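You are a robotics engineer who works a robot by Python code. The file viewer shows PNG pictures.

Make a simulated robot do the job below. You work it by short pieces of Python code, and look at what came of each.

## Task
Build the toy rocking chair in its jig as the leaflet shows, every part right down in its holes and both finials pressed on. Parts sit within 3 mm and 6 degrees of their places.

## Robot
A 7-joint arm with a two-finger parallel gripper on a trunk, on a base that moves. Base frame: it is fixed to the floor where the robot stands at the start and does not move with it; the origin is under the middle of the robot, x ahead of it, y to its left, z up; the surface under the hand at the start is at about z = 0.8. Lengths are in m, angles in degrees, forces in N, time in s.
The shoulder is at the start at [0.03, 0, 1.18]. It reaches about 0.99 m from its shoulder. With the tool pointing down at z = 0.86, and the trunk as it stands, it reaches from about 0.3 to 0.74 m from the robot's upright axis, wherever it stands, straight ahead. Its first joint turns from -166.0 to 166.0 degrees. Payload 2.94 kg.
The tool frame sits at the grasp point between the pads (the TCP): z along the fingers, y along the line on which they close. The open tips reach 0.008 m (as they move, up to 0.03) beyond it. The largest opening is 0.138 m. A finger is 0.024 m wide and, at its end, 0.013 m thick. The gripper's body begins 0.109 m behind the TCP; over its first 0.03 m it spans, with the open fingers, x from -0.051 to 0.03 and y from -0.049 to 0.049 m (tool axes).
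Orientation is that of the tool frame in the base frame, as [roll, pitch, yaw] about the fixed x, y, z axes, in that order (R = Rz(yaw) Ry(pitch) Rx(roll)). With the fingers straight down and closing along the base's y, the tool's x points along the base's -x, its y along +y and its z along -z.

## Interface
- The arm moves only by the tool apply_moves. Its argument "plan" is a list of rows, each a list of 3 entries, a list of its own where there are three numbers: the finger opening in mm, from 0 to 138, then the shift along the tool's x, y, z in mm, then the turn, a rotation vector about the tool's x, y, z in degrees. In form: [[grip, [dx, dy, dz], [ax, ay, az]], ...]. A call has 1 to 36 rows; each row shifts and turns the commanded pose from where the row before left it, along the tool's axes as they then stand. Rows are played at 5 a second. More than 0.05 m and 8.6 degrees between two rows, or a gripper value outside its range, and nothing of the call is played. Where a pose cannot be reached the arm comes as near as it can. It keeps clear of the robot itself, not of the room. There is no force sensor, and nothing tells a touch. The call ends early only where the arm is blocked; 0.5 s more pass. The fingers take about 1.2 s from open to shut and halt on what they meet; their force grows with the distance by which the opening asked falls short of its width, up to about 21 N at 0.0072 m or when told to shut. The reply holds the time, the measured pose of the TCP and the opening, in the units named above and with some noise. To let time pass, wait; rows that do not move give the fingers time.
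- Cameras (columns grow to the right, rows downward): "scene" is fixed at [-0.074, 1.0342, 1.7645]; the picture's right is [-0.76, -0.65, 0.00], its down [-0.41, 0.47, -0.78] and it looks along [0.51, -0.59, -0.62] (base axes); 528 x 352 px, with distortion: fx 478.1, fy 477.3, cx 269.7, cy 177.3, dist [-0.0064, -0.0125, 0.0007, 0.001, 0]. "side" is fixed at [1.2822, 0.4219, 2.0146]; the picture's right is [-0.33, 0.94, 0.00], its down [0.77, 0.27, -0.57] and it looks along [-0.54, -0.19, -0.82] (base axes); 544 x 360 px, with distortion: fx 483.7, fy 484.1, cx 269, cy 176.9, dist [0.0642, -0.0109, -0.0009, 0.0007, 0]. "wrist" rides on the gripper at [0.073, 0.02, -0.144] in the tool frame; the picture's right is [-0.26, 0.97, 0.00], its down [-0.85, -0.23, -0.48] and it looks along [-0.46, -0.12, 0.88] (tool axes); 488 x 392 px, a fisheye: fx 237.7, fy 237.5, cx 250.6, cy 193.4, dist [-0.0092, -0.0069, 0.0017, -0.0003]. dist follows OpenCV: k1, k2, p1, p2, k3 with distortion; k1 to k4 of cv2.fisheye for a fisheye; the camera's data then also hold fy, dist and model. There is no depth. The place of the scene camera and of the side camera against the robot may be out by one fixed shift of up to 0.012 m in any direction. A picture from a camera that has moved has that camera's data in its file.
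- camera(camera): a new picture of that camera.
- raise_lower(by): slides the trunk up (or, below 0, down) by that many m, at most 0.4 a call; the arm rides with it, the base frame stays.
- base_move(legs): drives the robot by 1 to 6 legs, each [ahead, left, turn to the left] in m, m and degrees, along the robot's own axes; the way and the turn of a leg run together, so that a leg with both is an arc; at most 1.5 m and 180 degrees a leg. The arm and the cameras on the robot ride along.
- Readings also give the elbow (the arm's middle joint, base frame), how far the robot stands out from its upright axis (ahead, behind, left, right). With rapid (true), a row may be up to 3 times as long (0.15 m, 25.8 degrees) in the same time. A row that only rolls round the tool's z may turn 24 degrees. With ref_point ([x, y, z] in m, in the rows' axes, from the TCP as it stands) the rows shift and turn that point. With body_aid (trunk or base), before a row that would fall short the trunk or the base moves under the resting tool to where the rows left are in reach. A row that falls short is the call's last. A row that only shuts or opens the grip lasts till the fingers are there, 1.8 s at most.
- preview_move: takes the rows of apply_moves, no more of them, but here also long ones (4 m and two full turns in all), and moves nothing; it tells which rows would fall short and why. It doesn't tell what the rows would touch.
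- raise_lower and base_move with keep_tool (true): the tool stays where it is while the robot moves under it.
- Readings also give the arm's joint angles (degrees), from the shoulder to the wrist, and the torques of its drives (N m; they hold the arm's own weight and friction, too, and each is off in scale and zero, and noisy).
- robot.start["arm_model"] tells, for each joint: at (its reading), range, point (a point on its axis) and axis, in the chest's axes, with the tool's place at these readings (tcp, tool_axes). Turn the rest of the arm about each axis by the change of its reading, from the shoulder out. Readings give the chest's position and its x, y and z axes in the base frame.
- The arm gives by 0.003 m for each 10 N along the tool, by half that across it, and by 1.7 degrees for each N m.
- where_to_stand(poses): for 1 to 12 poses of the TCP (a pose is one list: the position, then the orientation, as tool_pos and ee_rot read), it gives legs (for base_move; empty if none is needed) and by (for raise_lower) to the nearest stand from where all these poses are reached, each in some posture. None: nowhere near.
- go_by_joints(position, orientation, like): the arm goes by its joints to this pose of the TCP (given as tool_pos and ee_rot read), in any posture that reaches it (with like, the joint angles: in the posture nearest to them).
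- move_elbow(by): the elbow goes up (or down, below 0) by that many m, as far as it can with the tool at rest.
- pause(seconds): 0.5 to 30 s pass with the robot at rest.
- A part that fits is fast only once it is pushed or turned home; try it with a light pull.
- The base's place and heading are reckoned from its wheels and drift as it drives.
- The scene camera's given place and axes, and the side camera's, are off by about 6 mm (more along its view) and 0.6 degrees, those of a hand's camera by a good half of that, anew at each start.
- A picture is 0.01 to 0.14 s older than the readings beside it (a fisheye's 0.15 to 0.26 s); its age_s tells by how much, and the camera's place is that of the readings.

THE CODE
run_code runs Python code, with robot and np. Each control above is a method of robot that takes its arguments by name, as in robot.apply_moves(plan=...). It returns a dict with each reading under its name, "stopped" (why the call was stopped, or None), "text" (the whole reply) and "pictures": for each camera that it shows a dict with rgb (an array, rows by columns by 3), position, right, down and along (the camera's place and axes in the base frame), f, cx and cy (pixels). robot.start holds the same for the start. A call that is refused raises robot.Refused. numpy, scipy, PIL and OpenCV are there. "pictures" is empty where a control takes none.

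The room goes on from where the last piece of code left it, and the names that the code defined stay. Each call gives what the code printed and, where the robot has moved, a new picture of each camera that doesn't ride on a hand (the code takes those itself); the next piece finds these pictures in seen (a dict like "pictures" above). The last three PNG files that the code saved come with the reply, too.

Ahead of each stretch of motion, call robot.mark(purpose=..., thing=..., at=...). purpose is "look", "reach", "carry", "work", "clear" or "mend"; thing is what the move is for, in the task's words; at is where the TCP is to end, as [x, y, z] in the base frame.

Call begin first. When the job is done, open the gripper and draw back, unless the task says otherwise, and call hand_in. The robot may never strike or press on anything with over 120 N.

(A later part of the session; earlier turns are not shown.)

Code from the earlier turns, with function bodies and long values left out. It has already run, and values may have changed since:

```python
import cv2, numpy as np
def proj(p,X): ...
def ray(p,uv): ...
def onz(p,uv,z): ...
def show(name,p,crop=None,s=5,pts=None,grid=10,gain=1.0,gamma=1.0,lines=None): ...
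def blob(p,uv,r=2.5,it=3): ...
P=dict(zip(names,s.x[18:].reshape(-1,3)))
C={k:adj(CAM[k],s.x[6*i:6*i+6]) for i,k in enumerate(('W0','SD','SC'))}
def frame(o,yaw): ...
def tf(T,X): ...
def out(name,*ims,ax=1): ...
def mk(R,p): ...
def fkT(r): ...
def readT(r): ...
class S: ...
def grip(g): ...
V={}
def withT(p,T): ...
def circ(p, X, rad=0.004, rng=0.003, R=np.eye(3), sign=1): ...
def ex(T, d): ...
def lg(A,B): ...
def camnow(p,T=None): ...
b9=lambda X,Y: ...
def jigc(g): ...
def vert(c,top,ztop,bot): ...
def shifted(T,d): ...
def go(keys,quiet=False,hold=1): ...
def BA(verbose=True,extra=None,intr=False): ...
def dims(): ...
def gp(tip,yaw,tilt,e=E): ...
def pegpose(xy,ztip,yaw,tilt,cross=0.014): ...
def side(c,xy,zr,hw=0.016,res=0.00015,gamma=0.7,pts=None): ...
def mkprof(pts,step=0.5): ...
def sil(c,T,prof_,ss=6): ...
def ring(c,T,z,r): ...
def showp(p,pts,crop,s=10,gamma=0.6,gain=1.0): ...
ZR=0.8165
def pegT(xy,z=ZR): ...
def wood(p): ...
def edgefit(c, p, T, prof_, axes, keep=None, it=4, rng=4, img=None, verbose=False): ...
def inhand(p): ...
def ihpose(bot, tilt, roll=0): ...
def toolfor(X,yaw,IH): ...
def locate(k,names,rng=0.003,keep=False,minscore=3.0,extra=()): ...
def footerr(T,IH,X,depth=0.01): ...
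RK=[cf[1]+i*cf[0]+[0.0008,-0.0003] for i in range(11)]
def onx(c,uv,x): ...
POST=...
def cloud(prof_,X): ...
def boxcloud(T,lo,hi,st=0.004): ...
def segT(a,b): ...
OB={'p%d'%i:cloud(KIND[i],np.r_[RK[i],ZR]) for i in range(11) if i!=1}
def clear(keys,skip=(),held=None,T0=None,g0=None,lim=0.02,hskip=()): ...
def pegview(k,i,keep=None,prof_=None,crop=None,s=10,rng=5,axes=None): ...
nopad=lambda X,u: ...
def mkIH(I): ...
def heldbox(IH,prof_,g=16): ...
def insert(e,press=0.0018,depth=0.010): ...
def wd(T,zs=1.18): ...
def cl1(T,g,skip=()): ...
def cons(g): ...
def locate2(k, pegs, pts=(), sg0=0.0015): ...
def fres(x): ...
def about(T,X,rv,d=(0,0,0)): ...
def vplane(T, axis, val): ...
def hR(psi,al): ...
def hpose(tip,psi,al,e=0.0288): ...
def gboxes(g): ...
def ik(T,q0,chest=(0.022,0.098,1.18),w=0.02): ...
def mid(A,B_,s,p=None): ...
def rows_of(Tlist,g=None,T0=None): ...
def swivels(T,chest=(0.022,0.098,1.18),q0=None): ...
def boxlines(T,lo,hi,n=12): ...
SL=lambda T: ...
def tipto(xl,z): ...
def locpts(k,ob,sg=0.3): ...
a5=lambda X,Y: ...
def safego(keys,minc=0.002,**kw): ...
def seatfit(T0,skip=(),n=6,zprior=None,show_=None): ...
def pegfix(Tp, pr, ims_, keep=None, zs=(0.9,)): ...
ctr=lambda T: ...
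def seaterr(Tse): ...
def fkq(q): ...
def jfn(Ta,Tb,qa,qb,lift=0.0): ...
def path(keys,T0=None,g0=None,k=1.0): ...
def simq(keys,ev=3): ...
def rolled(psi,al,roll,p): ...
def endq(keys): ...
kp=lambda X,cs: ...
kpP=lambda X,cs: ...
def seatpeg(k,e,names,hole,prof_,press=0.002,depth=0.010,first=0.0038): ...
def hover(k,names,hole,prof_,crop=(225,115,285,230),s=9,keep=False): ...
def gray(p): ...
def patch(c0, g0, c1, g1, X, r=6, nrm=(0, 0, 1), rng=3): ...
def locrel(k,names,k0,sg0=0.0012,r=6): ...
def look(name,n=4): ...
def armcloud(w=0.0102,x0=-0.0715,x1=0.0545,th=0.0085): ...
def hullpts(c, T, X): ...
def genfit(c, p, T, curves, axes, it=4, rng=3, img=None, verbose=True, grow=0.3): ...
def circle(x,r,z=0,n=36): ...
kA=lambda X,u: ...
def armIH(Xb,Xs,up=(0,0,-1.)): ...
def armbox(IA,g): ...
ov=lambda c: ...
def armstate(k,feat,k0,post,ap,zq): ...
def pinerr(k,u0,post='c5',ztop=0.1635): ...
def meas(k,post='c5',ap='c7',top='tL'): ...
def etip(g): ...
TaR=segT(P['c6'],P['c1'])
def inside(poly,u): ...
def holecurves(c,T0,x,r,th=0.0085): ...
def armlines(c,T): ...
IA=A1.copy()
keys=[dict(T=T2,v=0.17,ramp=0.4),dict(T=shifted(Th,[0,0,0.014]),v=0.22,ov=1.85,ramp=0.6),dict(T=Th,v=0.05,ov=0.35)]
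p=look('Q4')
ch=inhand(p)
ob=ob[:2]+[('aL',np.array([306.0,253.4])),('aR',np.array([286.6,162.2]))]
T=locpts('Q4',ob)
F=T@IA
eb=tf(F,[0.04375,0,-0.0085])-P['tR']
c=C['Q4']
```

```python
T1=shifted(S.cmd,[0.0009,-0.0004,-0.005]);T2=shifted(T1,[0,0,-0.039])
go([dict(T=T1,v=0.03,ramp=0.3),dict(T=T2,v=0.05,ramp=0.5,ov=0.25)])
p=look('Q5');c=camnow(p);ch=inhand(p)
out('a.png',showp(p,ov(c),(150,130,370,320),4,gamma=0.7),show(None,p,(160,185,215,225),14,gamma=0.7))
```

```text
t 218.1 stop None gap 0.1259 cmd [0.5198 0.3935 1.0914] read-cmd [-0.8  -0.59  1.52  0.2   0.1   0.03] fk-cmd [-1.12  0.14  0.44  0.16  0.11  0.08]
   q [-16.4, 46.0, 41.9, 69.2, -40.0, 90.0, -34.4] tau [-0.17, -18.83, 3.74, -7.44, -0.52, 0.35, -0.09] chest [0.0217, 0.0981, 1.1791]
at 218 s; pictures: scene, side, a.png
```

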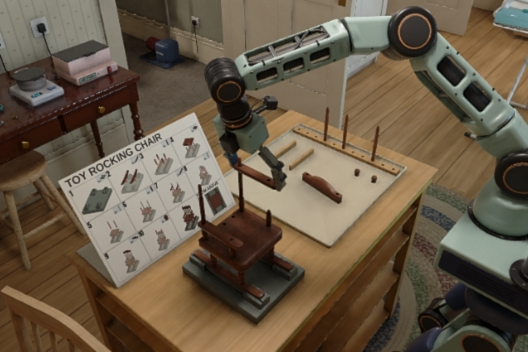

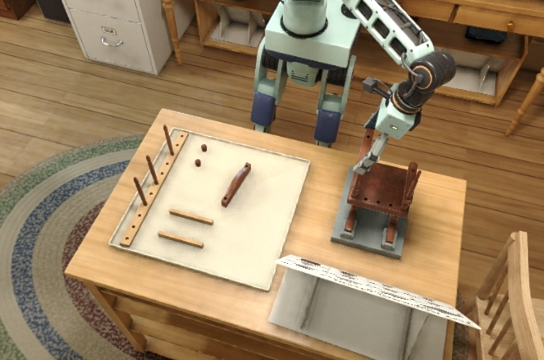

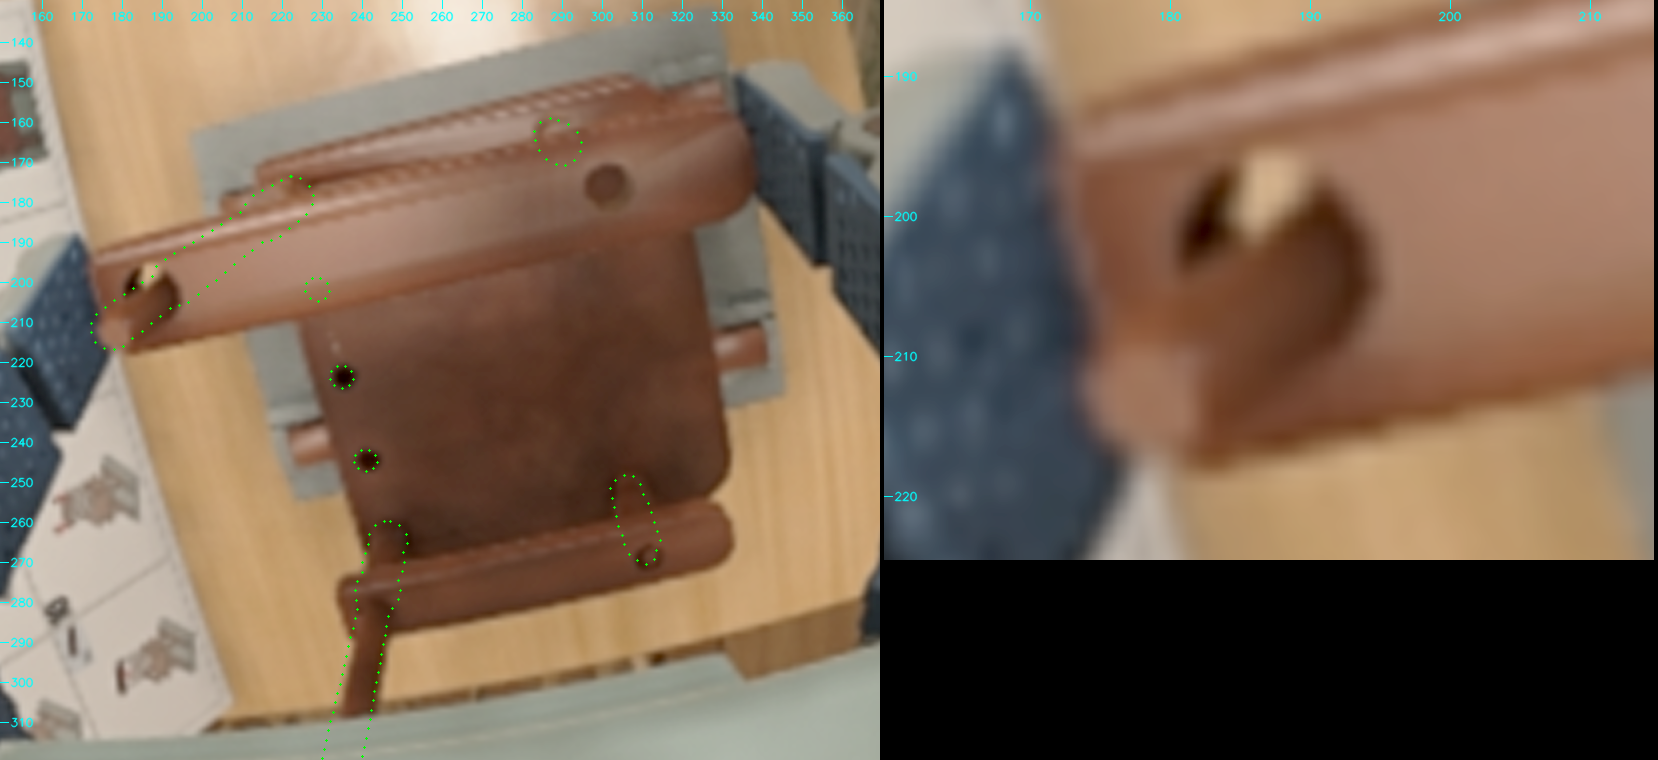

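```python
c4_=C['Q4']
FQ=['c3','c4','aL',onz(c4_,[238.5,260],0.9945),onz(c4_,[323,250],0.992),onz(c4_,[204,161],0.828),onz(c4_,[227,245],0.828),onz(c4_,[338,222],0.828),onz(c4_,[220,168],0.944)]
T=locrel('Q5',FQ,'Q4');c=C['Q5']
X,u,s_=circ(c,onz(c,[178.2,213.0],P['tR'][2]),0.0026,0.001,sign=-1);print(u,s_,proj(c,P['tR']))
def holepin(k,u,dz=None):
    p=V[k];T=p['T'].copy();zr=(p['read'][2,3]+p['fk'][2,3])/2-0.0007
    for nm,z in (('track',T[2,3]),('read',zr)):
        T2=T.copy();T2[2,3]=z;c=withT(p,T2@S.H);X=onz(c,u,P['tR'][2]);h=tf(T2@IA,[0.04375,0,-0.0085])
        print(nm,'hole-pin',np.round((h-X)[:2]*1000,2),'above step',round((h[2]-P['c1'][2]-0.125)*1000,2),'pin-map',np.round((X-P['tR'])[:2]*1000,2))
holepin('Q5',u)
out('a.png',showp(p,armlines(ch,IA)+[sil(c,frame(np.r_[X[:2],P['c1'][2]],0),POST)[::6]],(168,190,205,222),30,gamma=0.7))
```

```text
Q5 T-cmd [-0.11  0.84  1.44  0.21  0.04  0.03] T-prior [ 0.61  0.54 -0.24 -0.03 -0.05  0.02] sd [0.22 0.23 0.3 ] 
   score [np.float64(0.98), np.float64(0.99), np.float64(0.95), np.float64(0.98), np.float64(0.99), np.float64(0.71), np.float64(0.8), np.float64(0.95), np.float64(0.89)] res [[0.0, -0.1], [-0.0, -0.2], [0.0, 0.1], [0.1, 0.1], [-0.1, -0.2], [0.1, 0.1], [-0.3, 0.1]]
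[177.9062 212.3513] 4.836948 [176.188  211.9457]
track hole-pin [ 1.45 -0.75] above step 4.91 pin-map [-1.17  0.49]
read hole-pin [ 2.   -0.52] above step 3.76 pin-map [-1.72  0.25]
at 218 s; pictures: a.png
```

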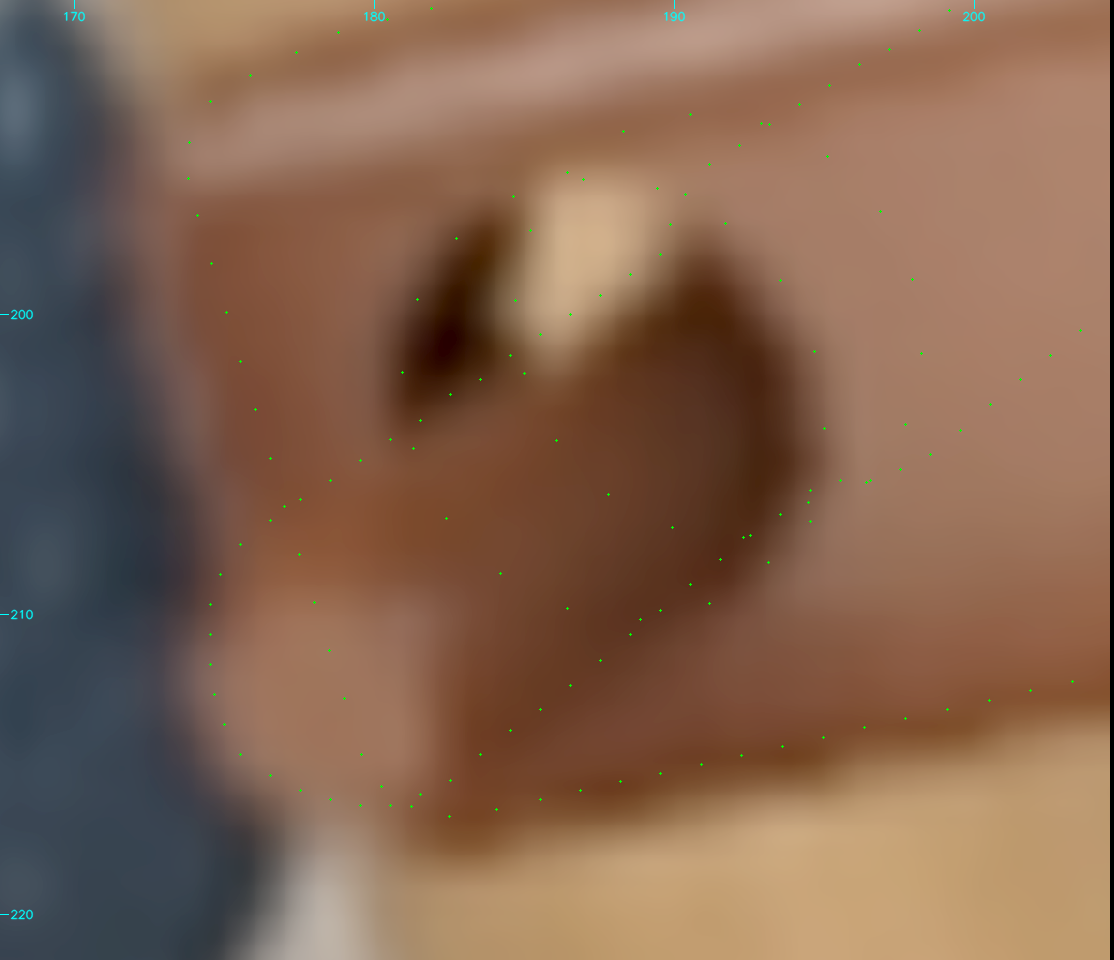

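```python
S.pin0=('Q5',np.array([178.0,212.9]))
def pintrack(k):
    # the pin's top in view k, by its patch in the reference view
    k0,u0=S.pin0;X0=onz(C[k0],u0,P['tR'][2]);u,s_=patch(C[k0],gray(V[k0]),C[k],gray(V[k]),X0,r=5,rng=3);X,u2,s2=circ(C[k],onz(C[k],u,P['tR'][2]),0.0026,0.001,sign=-1);print('pin px',np.round(u,2),round(s_,2),np.round(u2,2));return u
holepin('Q5',S.pin0[1])
go([dict(T=shifted(S.cmd,[-0.0016,0.0009,-0.0018]),D=0.3,ramp=0.3)],hold=0,quiet=True)
p=look('Q6');T=locrel('Q6',FQ,'Q5');u=pintrack('Q6');holepin('Q6',u);print(S.r['joint torques'])
out('a.png',showp(p,armlines(ch,IA)+[[u]],(168,190,205,222),30,gamma=0.7))
```

```text
track hole-pin [ 1.41 -1.13] above step 4.91 pin-map [-1.13  0.87]
read hole-pin [ 1.96 -0.89] above step 3.76 pin-map [-1.68  0.63]
Q6 T-cmd [ 0.57  1.01  1.15  0.24 -0.    0.  ] T-prior [ 0.6  -0.55 -0.07  0.03 -0.12  0.02] sd [0.2  0.23 0.29] 
   score [np.float64(0.99), np.float64(1.0), np.float64(0.98), np.float64(0.99), np.float64(0.99), np.float64(0.64), np.float64(0.75), np.float64(0.97), np.float64(0.92)] res [[-0.2, 0.1], [-0.0, 0.1], [-0.1, -0.1], [0.1, 0.1], [-0.0, -0.1], [-0.0, 0.1], [0.1, -0.2]]
pin px [175.39 211.96] 0.87 [175.46 212.83]
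track hole-pin [0.72 0.25] above step 2.86 pin-map [-1.35  0.53]
read hole-pin [1.21 0.45] above step 1.85 pin-map [-1.84  0.33]
[-0.64, -18.75, 3.7, -7.56, -0.47, 0.37, -0.13]
at 219 s; pictures: scene, side, a.png
```

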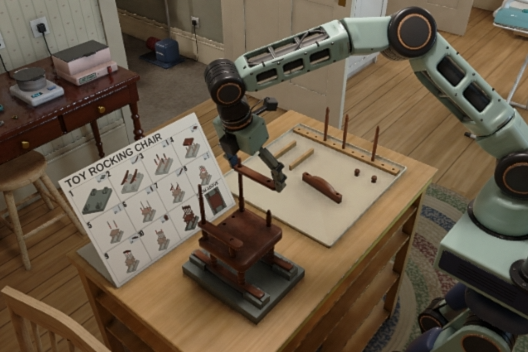

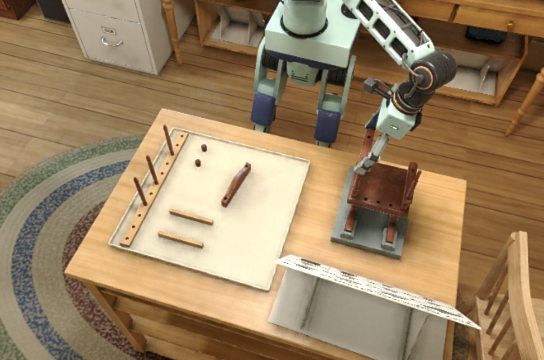

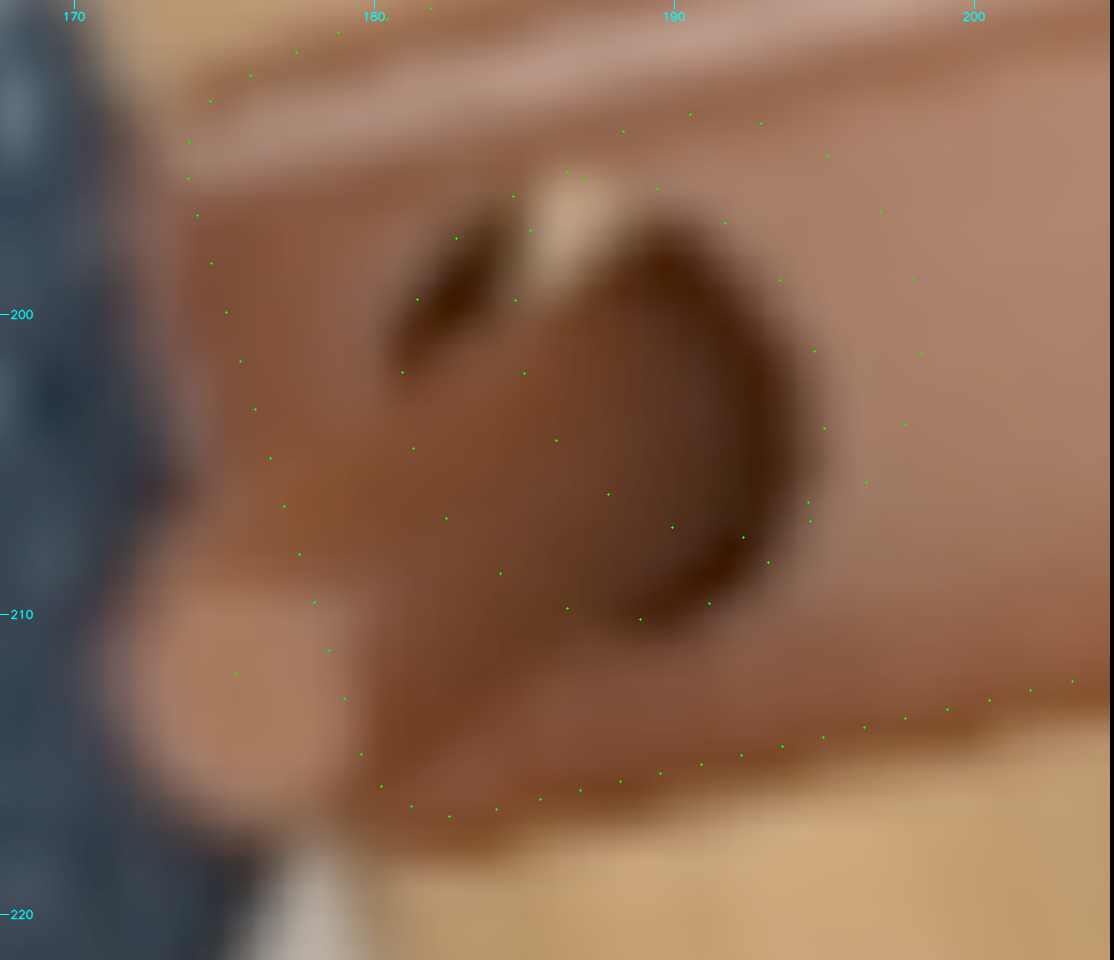

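```python
ims=[]
for k,h,dz in (('A6','c5',0),('B5','c5',0.0017),('A9','c5',0),('R3','c1',0),('R4','c1',0)):
    c=dict(C[k]);c['rgb']=V[k]['rgb'];c['position']=c['position']-[0,0,dz+P[h][2]]
    if k=='B5': c['position']=c['position']+[0.0002,-0.0005,0]
    d=c['position'][:2]-P[h][:2];print(k,'elev',np.degrees(np.arctan2(c['position'][2]-0.16,np.linalg.norm(d))))
    im=side(c,P[h][:2],(0.11,0.18),hw=0.012,res=0.00008,pts=[(0,0.1635),(0,0.125)]);ims.append(im)
out('a.png',*ims)
```

```text
A6 elev 11.273934603442916
B5 elev 21.882966669707052
A9 elev 5.132490163793799
R3 elev 59.28061584388679
R4 elev 51.38744442317217
at 219 s; pictures: a.png
```

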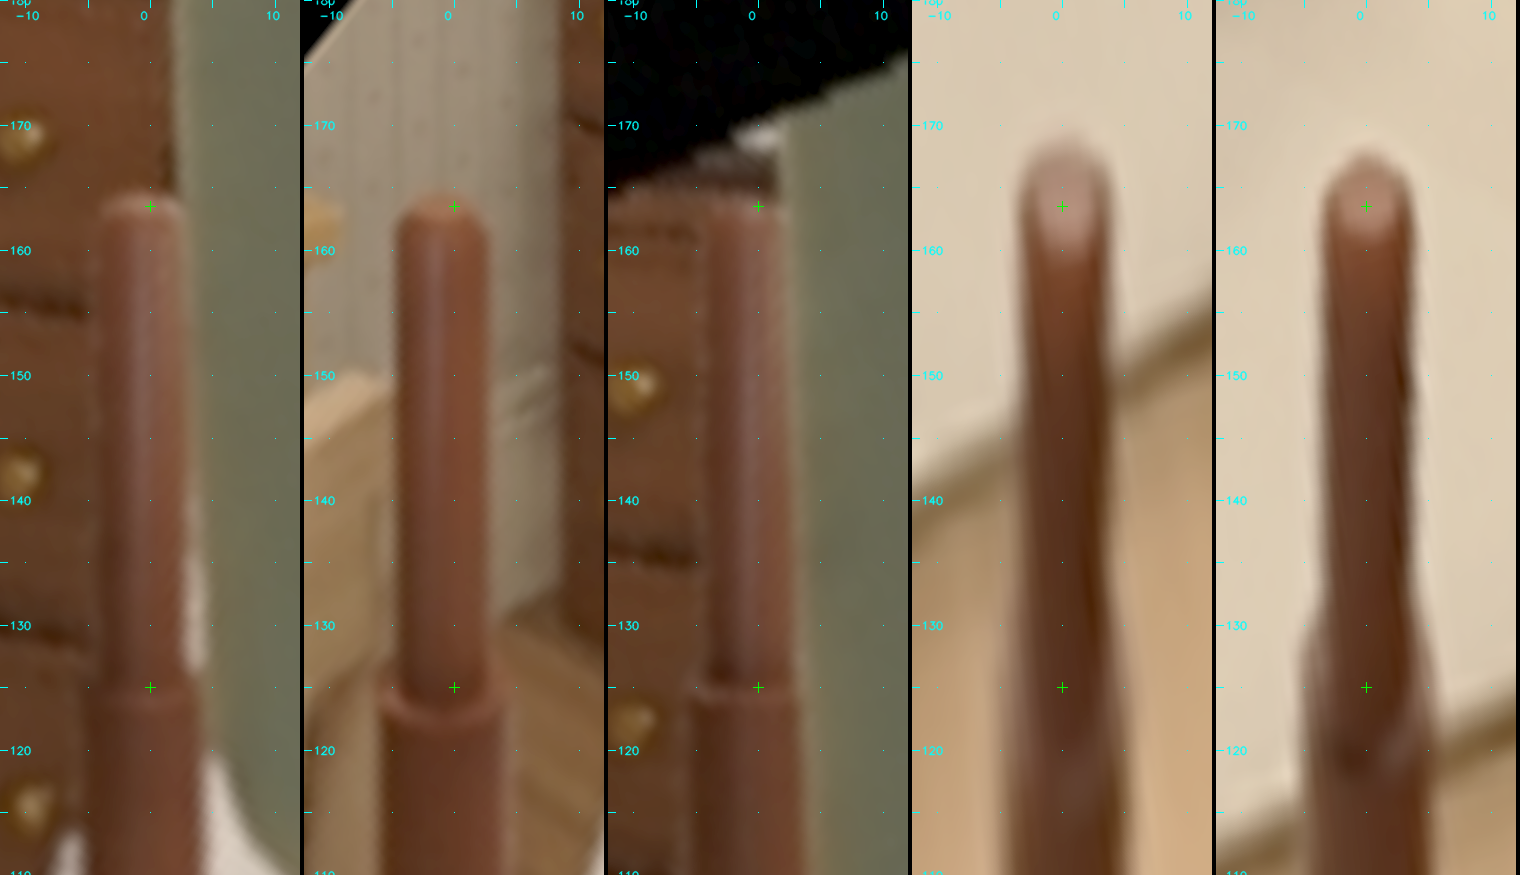

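```python
S.pin0=('Q6',np.array([175.46,212.85]))
go([dict(T=shifted(S.cmd,[-0.0007,-0.0001,-0.0012]),D=0.2,ramp=0.3)],hold=0,quiet=True)
p=look('Q7');T=locrel('Q7',FQ,'Q6');u=pintrack('Q7');holepin('Q7',u);print(S.r['joint torques'])
```

```text
Q7 T-cmd [-0.17  1.2   0.85  0.2  -0.01 -0.01] T-prior [-0.18  0.39 -0.47  0.01 -0.16  0.05] sd [0.21 0.23 0.31] 
   score [np.float64(0.99), np.float64(0.99), np.float64(0.96), np.float64(0.98), np.float64(0.99), np.float64(0.84), np.float64(0.83), np.float64(0.92), np.float64(0.93)] res [[0.2, -0.2], [0.1, -0.1], [0.0, 0.1], [-0.2, 0.0], [0.1, 0.0], [-0.1, -0.0], [-0.1, 0.2]]
pin px [173.26 214.14] 0.96 [173.04 214.1 ]
track hole-pin [-0.51 -0.66] above step 1.36 pin-map [-1.56  1.51]
read hole-pin [-0.38 -0.6 ] above step 1.1 pin-map [-1.69  1.46]
[-1.14, -19.4, 4.02, -7.93, -0.36, 0.54, -0.09]
at 220 s; pictures: scene, side
```

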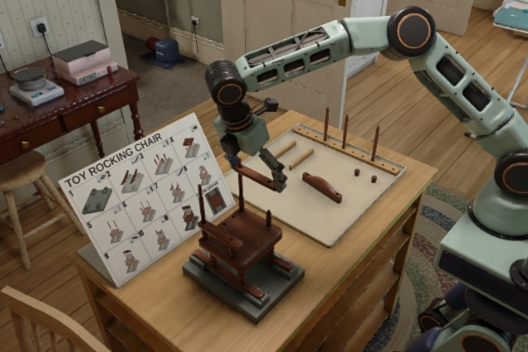

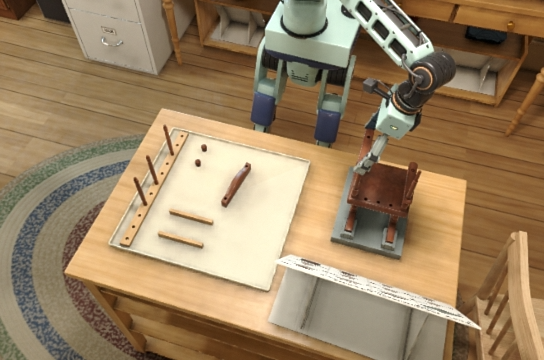

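```python
go([dict(T=shifted(S.cmd,[0.0003,0.0002,-0.004]),v=0.008,ramp=0.2)],hold=0)
p=look('Q8');T=locrel('Q8',FQ,'Q7');S.pin0=('Q7',u);u=pintrack('Q8');holepin('Q8',u)
```

```text
t 220.8 stop None gap 0.1259 cmd [0.5178 0.3945 1.0844] read-cmd [ 0.1   0.31  3.62  0.12 -0.47  0.02] fk-cmd [ 0.67  0.15  2.98  0.22 -0.44 -0.06]
   q [-15.7, 46.5, 43.4, 70.2, -41.4, 89.4, -32.9] tau [-0.23, -15.97, 3.24, -6.06, 0.1, 0.16, -0.23] chest [0.0222, 0.0978, 1.18]
Q8 T-cmd [-0.64  1.    3.01  0.29 -0.45  0.05] T-prior [-1.29  0.16 -0.92  0.03  0.02  0.11] sd [0.21 0.21 0.28] 
   score [np.float64(1.0), np.float64(1.0), np.float64(0.94), np.float64(0.99), np.float64(0.99), np.float64(0.84), np.float64(0.88), np.float64(0.95), np.float64(0.94)] res [[-0.1, 0.1], [-0.1, 0.1], [0.0, -0.0], [0.1, 0.1], [0.0, -0.2], [0.3, -0.1], [-0.1, 0.2], [-0.0, -0.1]]
pin px [172.2  214.41] 0.98 [171.9  214.55]
track hole-pin [-0.31 -0.34] above step -0.07 pin-map [-1.8   1.27]
read hole-pin [-0.1  -0.26] above step -0.49 pin-map [-2.01  1.18]
at 221 s; pictures: scene, side
```

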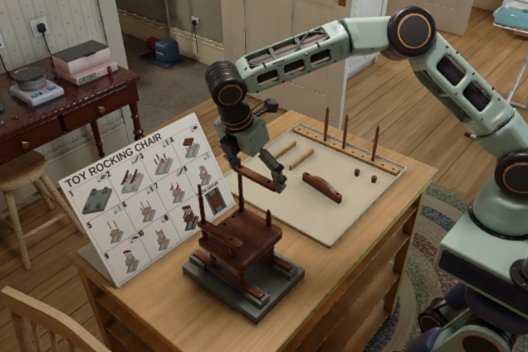

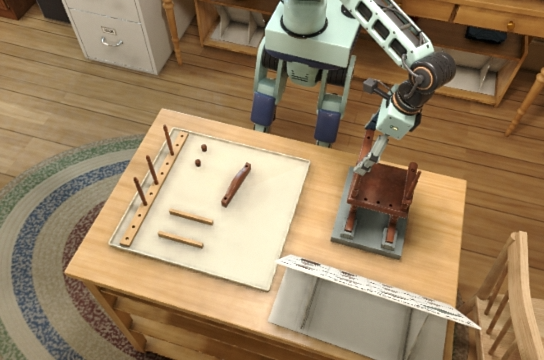

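```python
p=V['Q8'];ch=inhand(p);T=p['T'];up=T[:3,:3].T@np.array([0,0,1.])
print('arm z vs up',np.degrees(IA[:3,:3].T@up)[:2])
for th in (0.0085,0.0095,0.0105):
    # pin top lies 38.7 mm above the arm's underside
    Hc=tf(IA,[0.04375,0,-th]);v=ray(ch,[172.0,214.5]);s=((Hc+up*0.0387-ch['position'])@up)/(v@up);X=ch['position']+v*s
    print(th,'hole-pin',np.round(T[:3,:3]@(Hc+up*0.0387-X)*1000,2))
Fp=mk(T[:3,:3].T,tf(IA,[0.04375,0,-0.0095])-up*0.125)
out('a.png',showp(p,[sil(ch,Fp,POST[250:])[::5]]+armlines(ch,IA)[1:3],(164,190,201,222),20,gamma=0.55),show(None,p,(164,190,201,222),20,gamma=0.45))
```

```text
arm z vs up [0.4634 0.2744]
0.0085 hole-pin [-0.41 -0.35  0.  ]
0.0095 hole-pin [-0.92 -0.56  0.  ]
0.0105 hole-pin [-1.43 -0.77 -0.  ]
at 221 s; pictures: a.png
```

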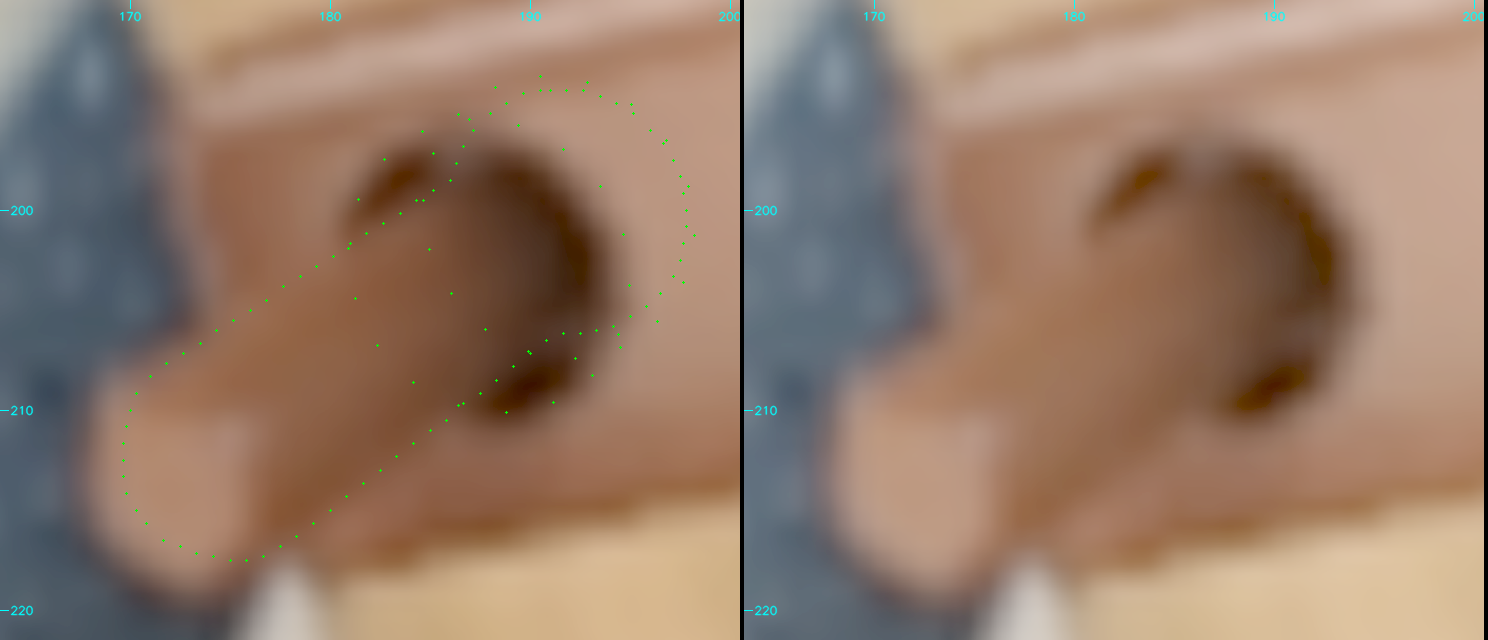

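```python
robot.mark(purpose='mend',thing='arm',at=[0.5185,0.3946,1.0885])
T1=S.cmd.copy();T1[:3,3]=[0.5178,0.3945,1.0915];T2=T1.copy();T2[:3,3]=[0.5185,0.3946,1.0885]
go([dict(T=T1,v=0.03,ramp=0.2),dict(T=T2,D=0.2,ramp=0.3)],hold=0)
def holepin(k,u):
    p=V[k];T=p['T'].copy();zr=(p['read'][2,3]+p['fk'][2,3])/2;T[2,3]=0.75*T[2,3]+0.25*(zr-0.0003)
    c=withT(p,T@S.H);X=onz(c,u,P['tR'][2]-0.0012);h=tf(T@IA,[0.04375,0,-0.0085])+[0,0.0002,0]
    print('hole-pin',np.round((h-X)[:2]*1000,2),'above contact',round((h[2]-P['c1'][2]-0.125)*1000,2),'pin-map',np.round((X-P['tR'])[:2]*1000,2),'tau',S.r['joint torques'][1:4:2]);return np.r_[(h-X)[:2],h[2]-P['c1'][2]-0.125]
holepin('Q8',np.array([172.0,214.5]))
S.pin0=('Q7',np.array([173.15,214.1]))
p=look('Q9');T=locrel('Q9',FQ,'Q7');u=pintrack('Q9');e=holepin('Q9',u)
```

```text
t 222.1 stop None gap 0.1259 cmd [0.5185 0.3946 1.0885] read-cmd [-0.7   0.4   0.8   0.2   0.01  0.06] fk-cmd [-0.08 -0.19  0.03  0.14  0.2  -0.03]
   q [-15.8, 46.7, 43.3, 69.5, -41.0, 90.1, -33.5] tau [-0.11, -19.39, 3.76, -7.46, -0.49, 0.41, -0.08] chest [0.0225, 0.098, 1.1799]
hole-pin [-1.1  -0.43] above contact -0.08 pin-map [-1.01  1.56] tau [-19.39, -7.46]
Q9 T-cmd [ 0.06  1.13  1.03  0.2   0.03 -0.03] T-prior [ 0.01  0.37  0.29  0.   -0.04  0.  ] sd [0.23 0.22 0.3 ] 
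   score [np.float64(0.99), np.float64(0.99), np.float64(0.94), np.float64(0.99), np.float64(0.99), np.float64(0.79), np.float64(0.84), np.float64(0.93), np.float64(0.91)] res [[0.0, 0.2], [-0.2, 0.0], [-0.1, -0.0], [0.1, 0.0], [-0.1, 0.0], [0.2, -0.1], [0.2, -0.2]]
pin px [174.16 212.78] 0.97 [174.49 212.93]
hole-pin [-0.23  0.08] above contact 1.4 pin-map [-0.63  1.19] tau [-19.39, -7.46]
at 222 s; pictures: scene, side
```

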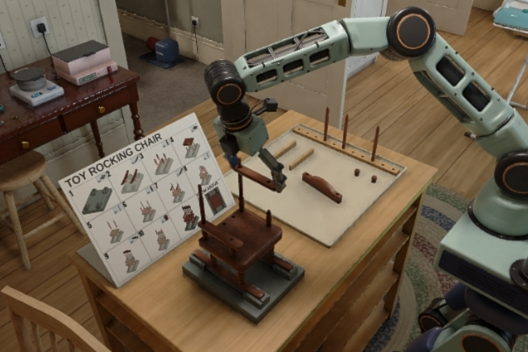

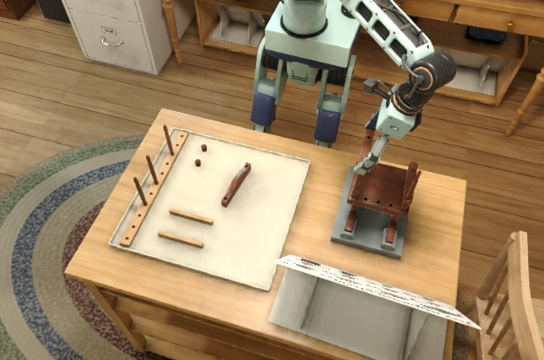

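```python
robot.mark(purpose='carry',thing='arm',at=[float(x) for x in (TaR@np.linalg.inv(IA))[:3,3]])
go([dict(T=shifted(S.cmd,[0.0003,0,-0.004]),v=0.008,ramp=0.2)],hold=0)
S.pin0=('Q9',u)
p=look('Q10');T=locrel('Q10',FQ,'Q9');u=pintrack('Q10');e=holepin('Q10',u)
```

```text
t 223.1 stop None gap 0.1259 cmd [0.5188 0.3946 1.0845] read-cmd [0.3  0.2  0.5  0.2  0.01 0.06] fk-cmd [0.29 1.21 1.42 0.11 0.12 0.05]
   q [-16.0, 47.0, 43.2, 69.4, -41.2, 89.9, -33.4] tau [-0.62, -18.94, 3.88, -7.46, -0.49, 0.36, -0.09] chest [0.0225, 0.0981, 1.18]
Q10 T-cmd [-0.11  1.48  1.54  0.25 -0.09 -0.03] T-prior [-0.56  0.17 -0.36  0.04 -0.23 -0.07] sd [0.28 0.22 0.27] 
   score [np.float64(1.0), np.float64(0.99), np.float64(0.96), np.float64(0.98), np.float64(0.99), np.float64(0.78), np.float64(0.59), np.float64(0.94), np.float64(0.96)] res [[-0.0, 0.0], [0.1, -0.1], [0.1, -0.0], [-0.0, -0.0], [0.1, 0.1], [-0.3, 0.2], [-0.1, -0.0]]
pin px [172.86 213.6 ] 0.99 [172.89 213.83]
hole-pin [0.43 0.42] above contact -1.97 pin-map [-1.12  1.22] tau [-18.94, -7.46]
at 223 s; pictures: scene, side
```

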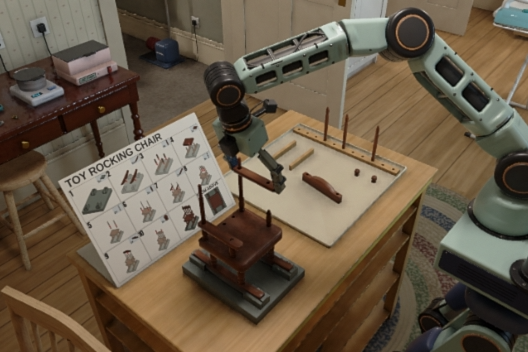

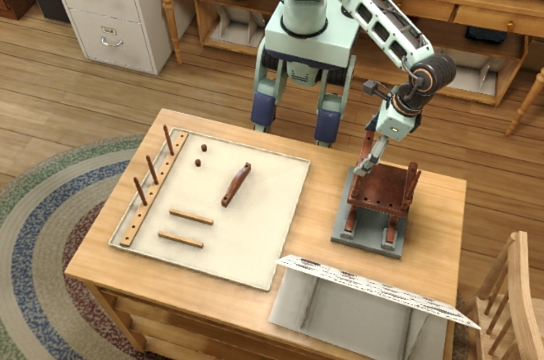

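```python
go([dict(T=shifted(S.cmd,[0.0,-0.0005,-0.0695]),v=0.05,ramp=0.4)])
p=look('Q11');c=camnow(p,ex(S.cmd,lg(V['Q10']['T'],V['Q10']['cmd'])));ch=inhand(p)
out('a.png',showp(p,ov(c),(80,120,380,330),3,gamma=0.7),showp(p,[ring(c,frame(P['aR'],0),0,0.0025)[::3]]+armlines(ch,IA)[3:],(285,158,320,195),18,gamma=0.6))
```

```text
t 225.2 stop None gap 0.1259 cmd [0.5188 0.3941 1.015 ] read-cmd [ 0.5  -0.4   1.9   0.1   0.    0.06] fk-cmd [ 0.26 -0.51  0.71  0.15  0.13  0.  ]
   q [-16.1, 50.8, 40.7, 74.5, -43.0, 81.9, -30.3] tau [-0.05, -19.62, 4.27, -7.12, -0.44, 0.4, -0.11] chest [0.0224, 0.098, 1.18]
at 225 s; pictures: scene, side, a.png
```

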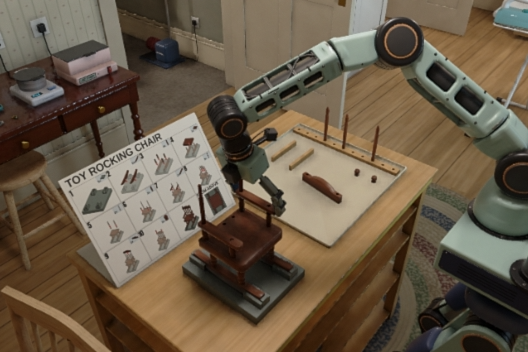

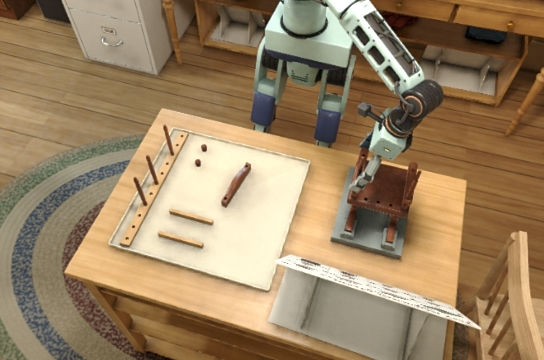

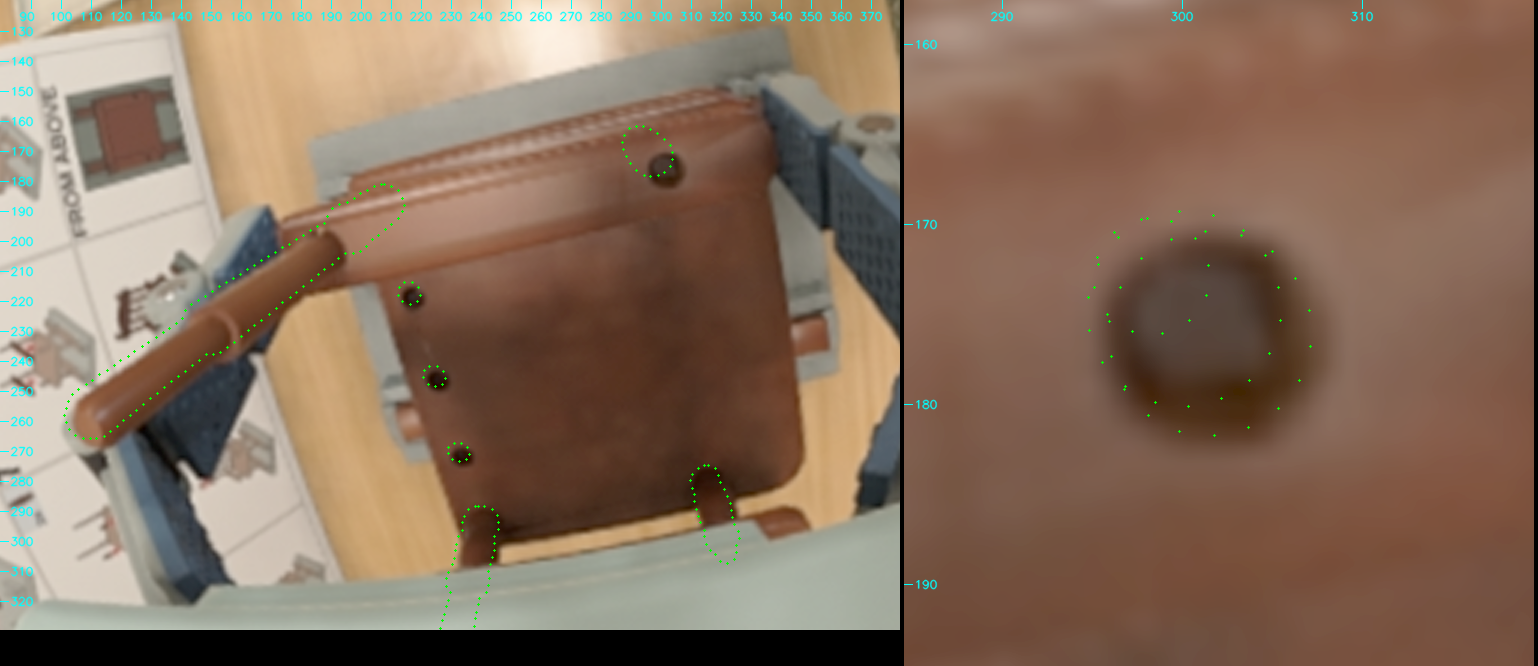

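```python
tau0=np.array(S.r['joint torques']);z0=(readT(S.r)[2,3]+fkT(S.r)[2,3])/2
go([dict(T=shifted(S.cmd,[-0.0004,0.0,-0.008]),v=0.015,ramp=0.3)],hold=0)
tau=np.array(S.r['joint torques']);print(tau-tau0)
p=look('Q12');im1=show(None,p,(285,158,320,195),14,gamma=0.6)
if tau[1]-tau0[1]<1.2 and tau[3]-tau0[3]<0.9:
    go([dict(T=shifted(S.cmd,[0,0,-0.0078]),v=0.015,ramp=0.3)],hold=0);print(np.array(S.r['joint torques'])-tau0)
    p=look('Q13')
out('a.png',im1,show(None,p,(285,158,320,195),14,gamma=0.6),show(None,p,(80,120,380,330),2.5,gamma=0.7))
```

```text
t 226.4 stop None gap 0.1259 cmd [0.5184 0.3941 1.007 ] read-cmd [-1.6   1.3   2.2   0.1   0.    0.06] fk-cmd [ 0.14  0.22  1.44  0.13  0.14 -0.03]
   q [-16.3, 51.3, 40.4, 74.8, -43.2, 81.2, -29.9] tau [-0.45, -19.6, 3.92, -7.05, -0.47, 0.39, -0.09] chest [0.0225, 0.098, 1.18]
[-0.4   0.02 -0.35  0.07 -0.03 -0.01  0.02]
t 227.7 stop None gap 0.1259 cmd [0.5184 0.3941 0.9992] read-cmd [0.3  2.   4.5  0.1  0.   0.06] fk-cmd [-0.63  1.26  3.88  0.05  0.17  0.02]
   q [-16.6, 51.9, 40.1, 74.6, -43.4, 80.9, -29.8] tau [-1.16, -15.97, 3.31, -6.33, -0.11, -0.37, -0.11] chest [0.0211, 0.098, 1.1798]
[-1.11  3.65 -0.96  0.79  0.33 -0.77  0.  ]
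at 228 s; pictures: scene, side, a.png
```

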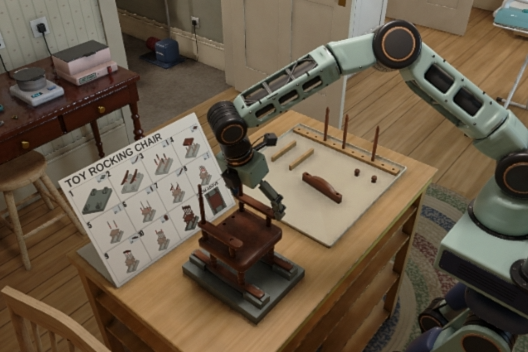

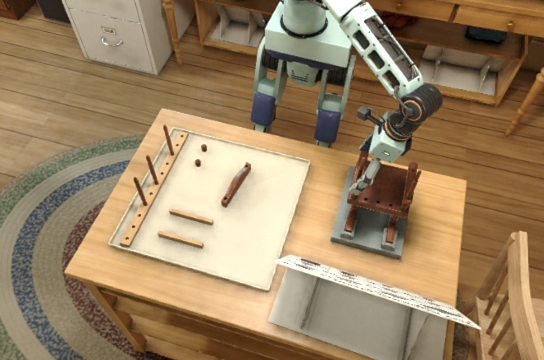

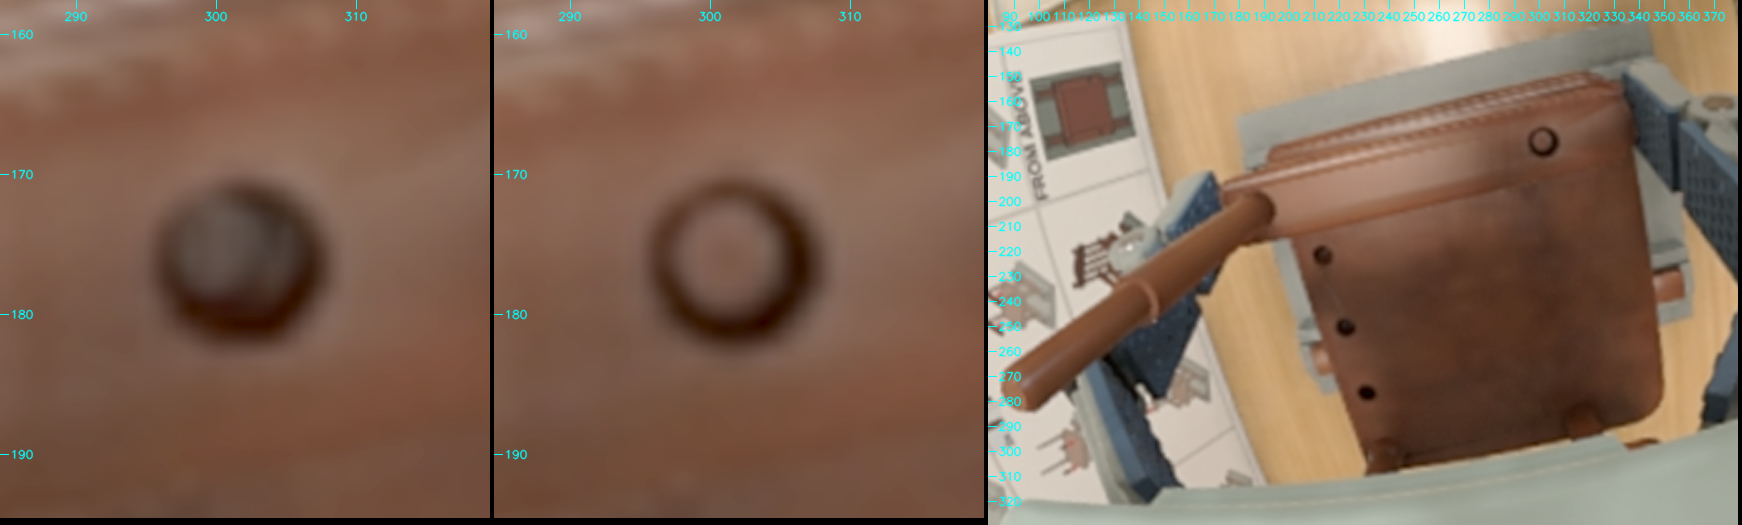

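```python
OB['armR']=tf(TaR,boxcloud(np.eye(4),[-0.0715,-0.0105,-0.0095],[0.0545,0.0105,0]))
Tg=pegpose(RK[7]+[.002,-.0005],ZR+0.046,0,8,0.02)
Tb=shifted(S.cmd,[0,0,0.10]);Tu=shifted(Tg,[0,0,0.115])
Tm=mid(Tb,Tu,0.15,[0.545,0.28,1.11])
keys=[dict(T=Tb,v=0.14,ramp=0.4),dict(T=Tm,v=0.24,ov=0.35,ramp=0.5),dict(T=Tu,g=28,v=0.24,ov=0.5,ramp=0.5),dict(T=Tg,v=0.14,ov=0.3,ramp=0.6)]
b=clear(keys,T0=S.cmd,g0=138,lim=0.04);simq(keys);print(wd(Tu))
Is=np.linalg.inv(Tg)@pegT(RK[7]);Is=mkIH(Is)
for h in ('c4','c3','c2'):
    Tq=toolfor(P[h],82,Is);print(h,np.round(ik(Tq,S.r['joint angles'])));b=clear([dict(T=Tq,v=0.1)],T0=shifted(Tq,[0,0,0.15]),g0=26,lim=0.04)
```

```text
25 rows; clear mm (row, box): {'postR': (10.9, 1, 18), 'apR': (30.3, 0, 5), 'armR': (5.9, 0, 13), 'p7': (8.6, 21, 5)} 
0 [-16.  52.  40.  75. -43.  81. -30.] [0.518 0.394 1.004]
3 [-16.  47.  42.  70. -41.  89. -33.] [0.518 0.394 1.082]
6 [ -4.  39.  42.  78. -36.  84. -32.] [0.539 0.308 1.107]
9 [ 11.  36.  37.  84. -32.  74. -27.] [0.583 0.179 1.086]
12 [ 22.  40.  32.  79. -28.  67. -23.] [0.63  0.051 1.056]
15 [ 30.  50.  27.  65. -24.  65. -18.] [ 0.677 -0.076  1.026]
18 [ 33.  61.  25.  47. -21.  68. -14.] [ 0.709 -0.163  1.002]
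21 [ 33.  66.  24.  50. -22.  61. -14.] [ 0.709 -0.163  0.932]
24 [ 32.  69.  24.  50. -22.  57. -14.] [ 0.709 -0.163  0.891]
0.6788513792429149
c4 [-11.  56.  47.  66. -35.  66. -27.]
10 rows; clear mm (row, box): {'postL': (11.9, 6, 5), 'armL': (0.7, 9, 5), 'postR': (38.4, 9, 3)} 
c3 [ -7.  53.  48.  72. -35.  64. -29.]
10 rows; clear mm (row, box): {'postR': (24.4, 9, 1), 'armL': (32.4, 8, 5), 'postL': (39.9, 9, 5)} 
c2 [ -2.  51.  49.  76. -34.  62. -31.]
10 rows; clear mm (row, box): {'postR': (10.8, 9, 16), 'armR': (11.5, 9, 13)}
at 228 s; pictures: none, as the robot has not moved
```

```python
Tg=pegpose(RK[7]+[.002,-.0005],ZR+0.058,0,8,0.02);Tu=shifted(Tg,[0,0,0.10])
robot.mark(purpose='clear',thing='arm',at=[float(x) for x in Tb[:3,3]])
grip(138)
keys=[dict(T=Tb,v=0.14,ramp=0.4),dict(T=Tm,v=0.24,ov=0.35,ramp=0.5),dict(T=Tu,g=28,v=0.24,ov=0.5,ramp=0.5),dict(T=Tg,v=0.14,ov=0.3,ramp=0.6)]
robot.mark(purpose='reach',thing='spindle',at=[float(x) for x in Tg[:3,3]])
safego(keys,minc=0.004)
I,im=pegview('N1a',7,s=7)
out('a.png',show(None,V['N1a'],None,2,gamma=0.7),im)
```

```text
t 228.3 stop None gap 0.1379 cmd [0.5184 0.3941 0.9992] read-cmd [-0.5   1.8   0.4   0.1   0.1   0.03] fk-cmd [-0.57  1.48  0.56  0.06  0.14  0.02]
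   q [-16.6, 52.0, 40.0, 74.9, -43.5, 80.5, -29.6] tau [0.05, -19.67, 4.17, -6.78, -0.41, 0.34, -0.08] chest [0.0216, 0.0984, 1.1796]
25 rows; clear mm (row, box): {'postR': (10.9, 1, 18), 'armR': (5.9, 0, 13), 'p7': (8.6, 21, 5)} every row is in reach
t 233.5 stop None gap 0.0284 cmd [ 0.7094 -0.1633  0.9027] read-cmd [-1.75 -0.    1.48  0.2   0.1   0.03] fk-cmd [-2.03  0.19  2.14  0.28 -0.   -0.01]
   q [33.1, 67.5, 24.5, 50.9, -22.5, 58.0, -13.6] tau [-0.4, -23.25, 2.77, -8.1, -0.11, -0.39, -0.11] chest [0.0227, 0.0983, 1.1808]
  n 337 / 344 rms 0.32 grow px 0.34
peg-RK [ 1.  -0.2] foot in tool [10.2  0.2 87.5]
at 234 s; pictures: scene, side, a.png
```

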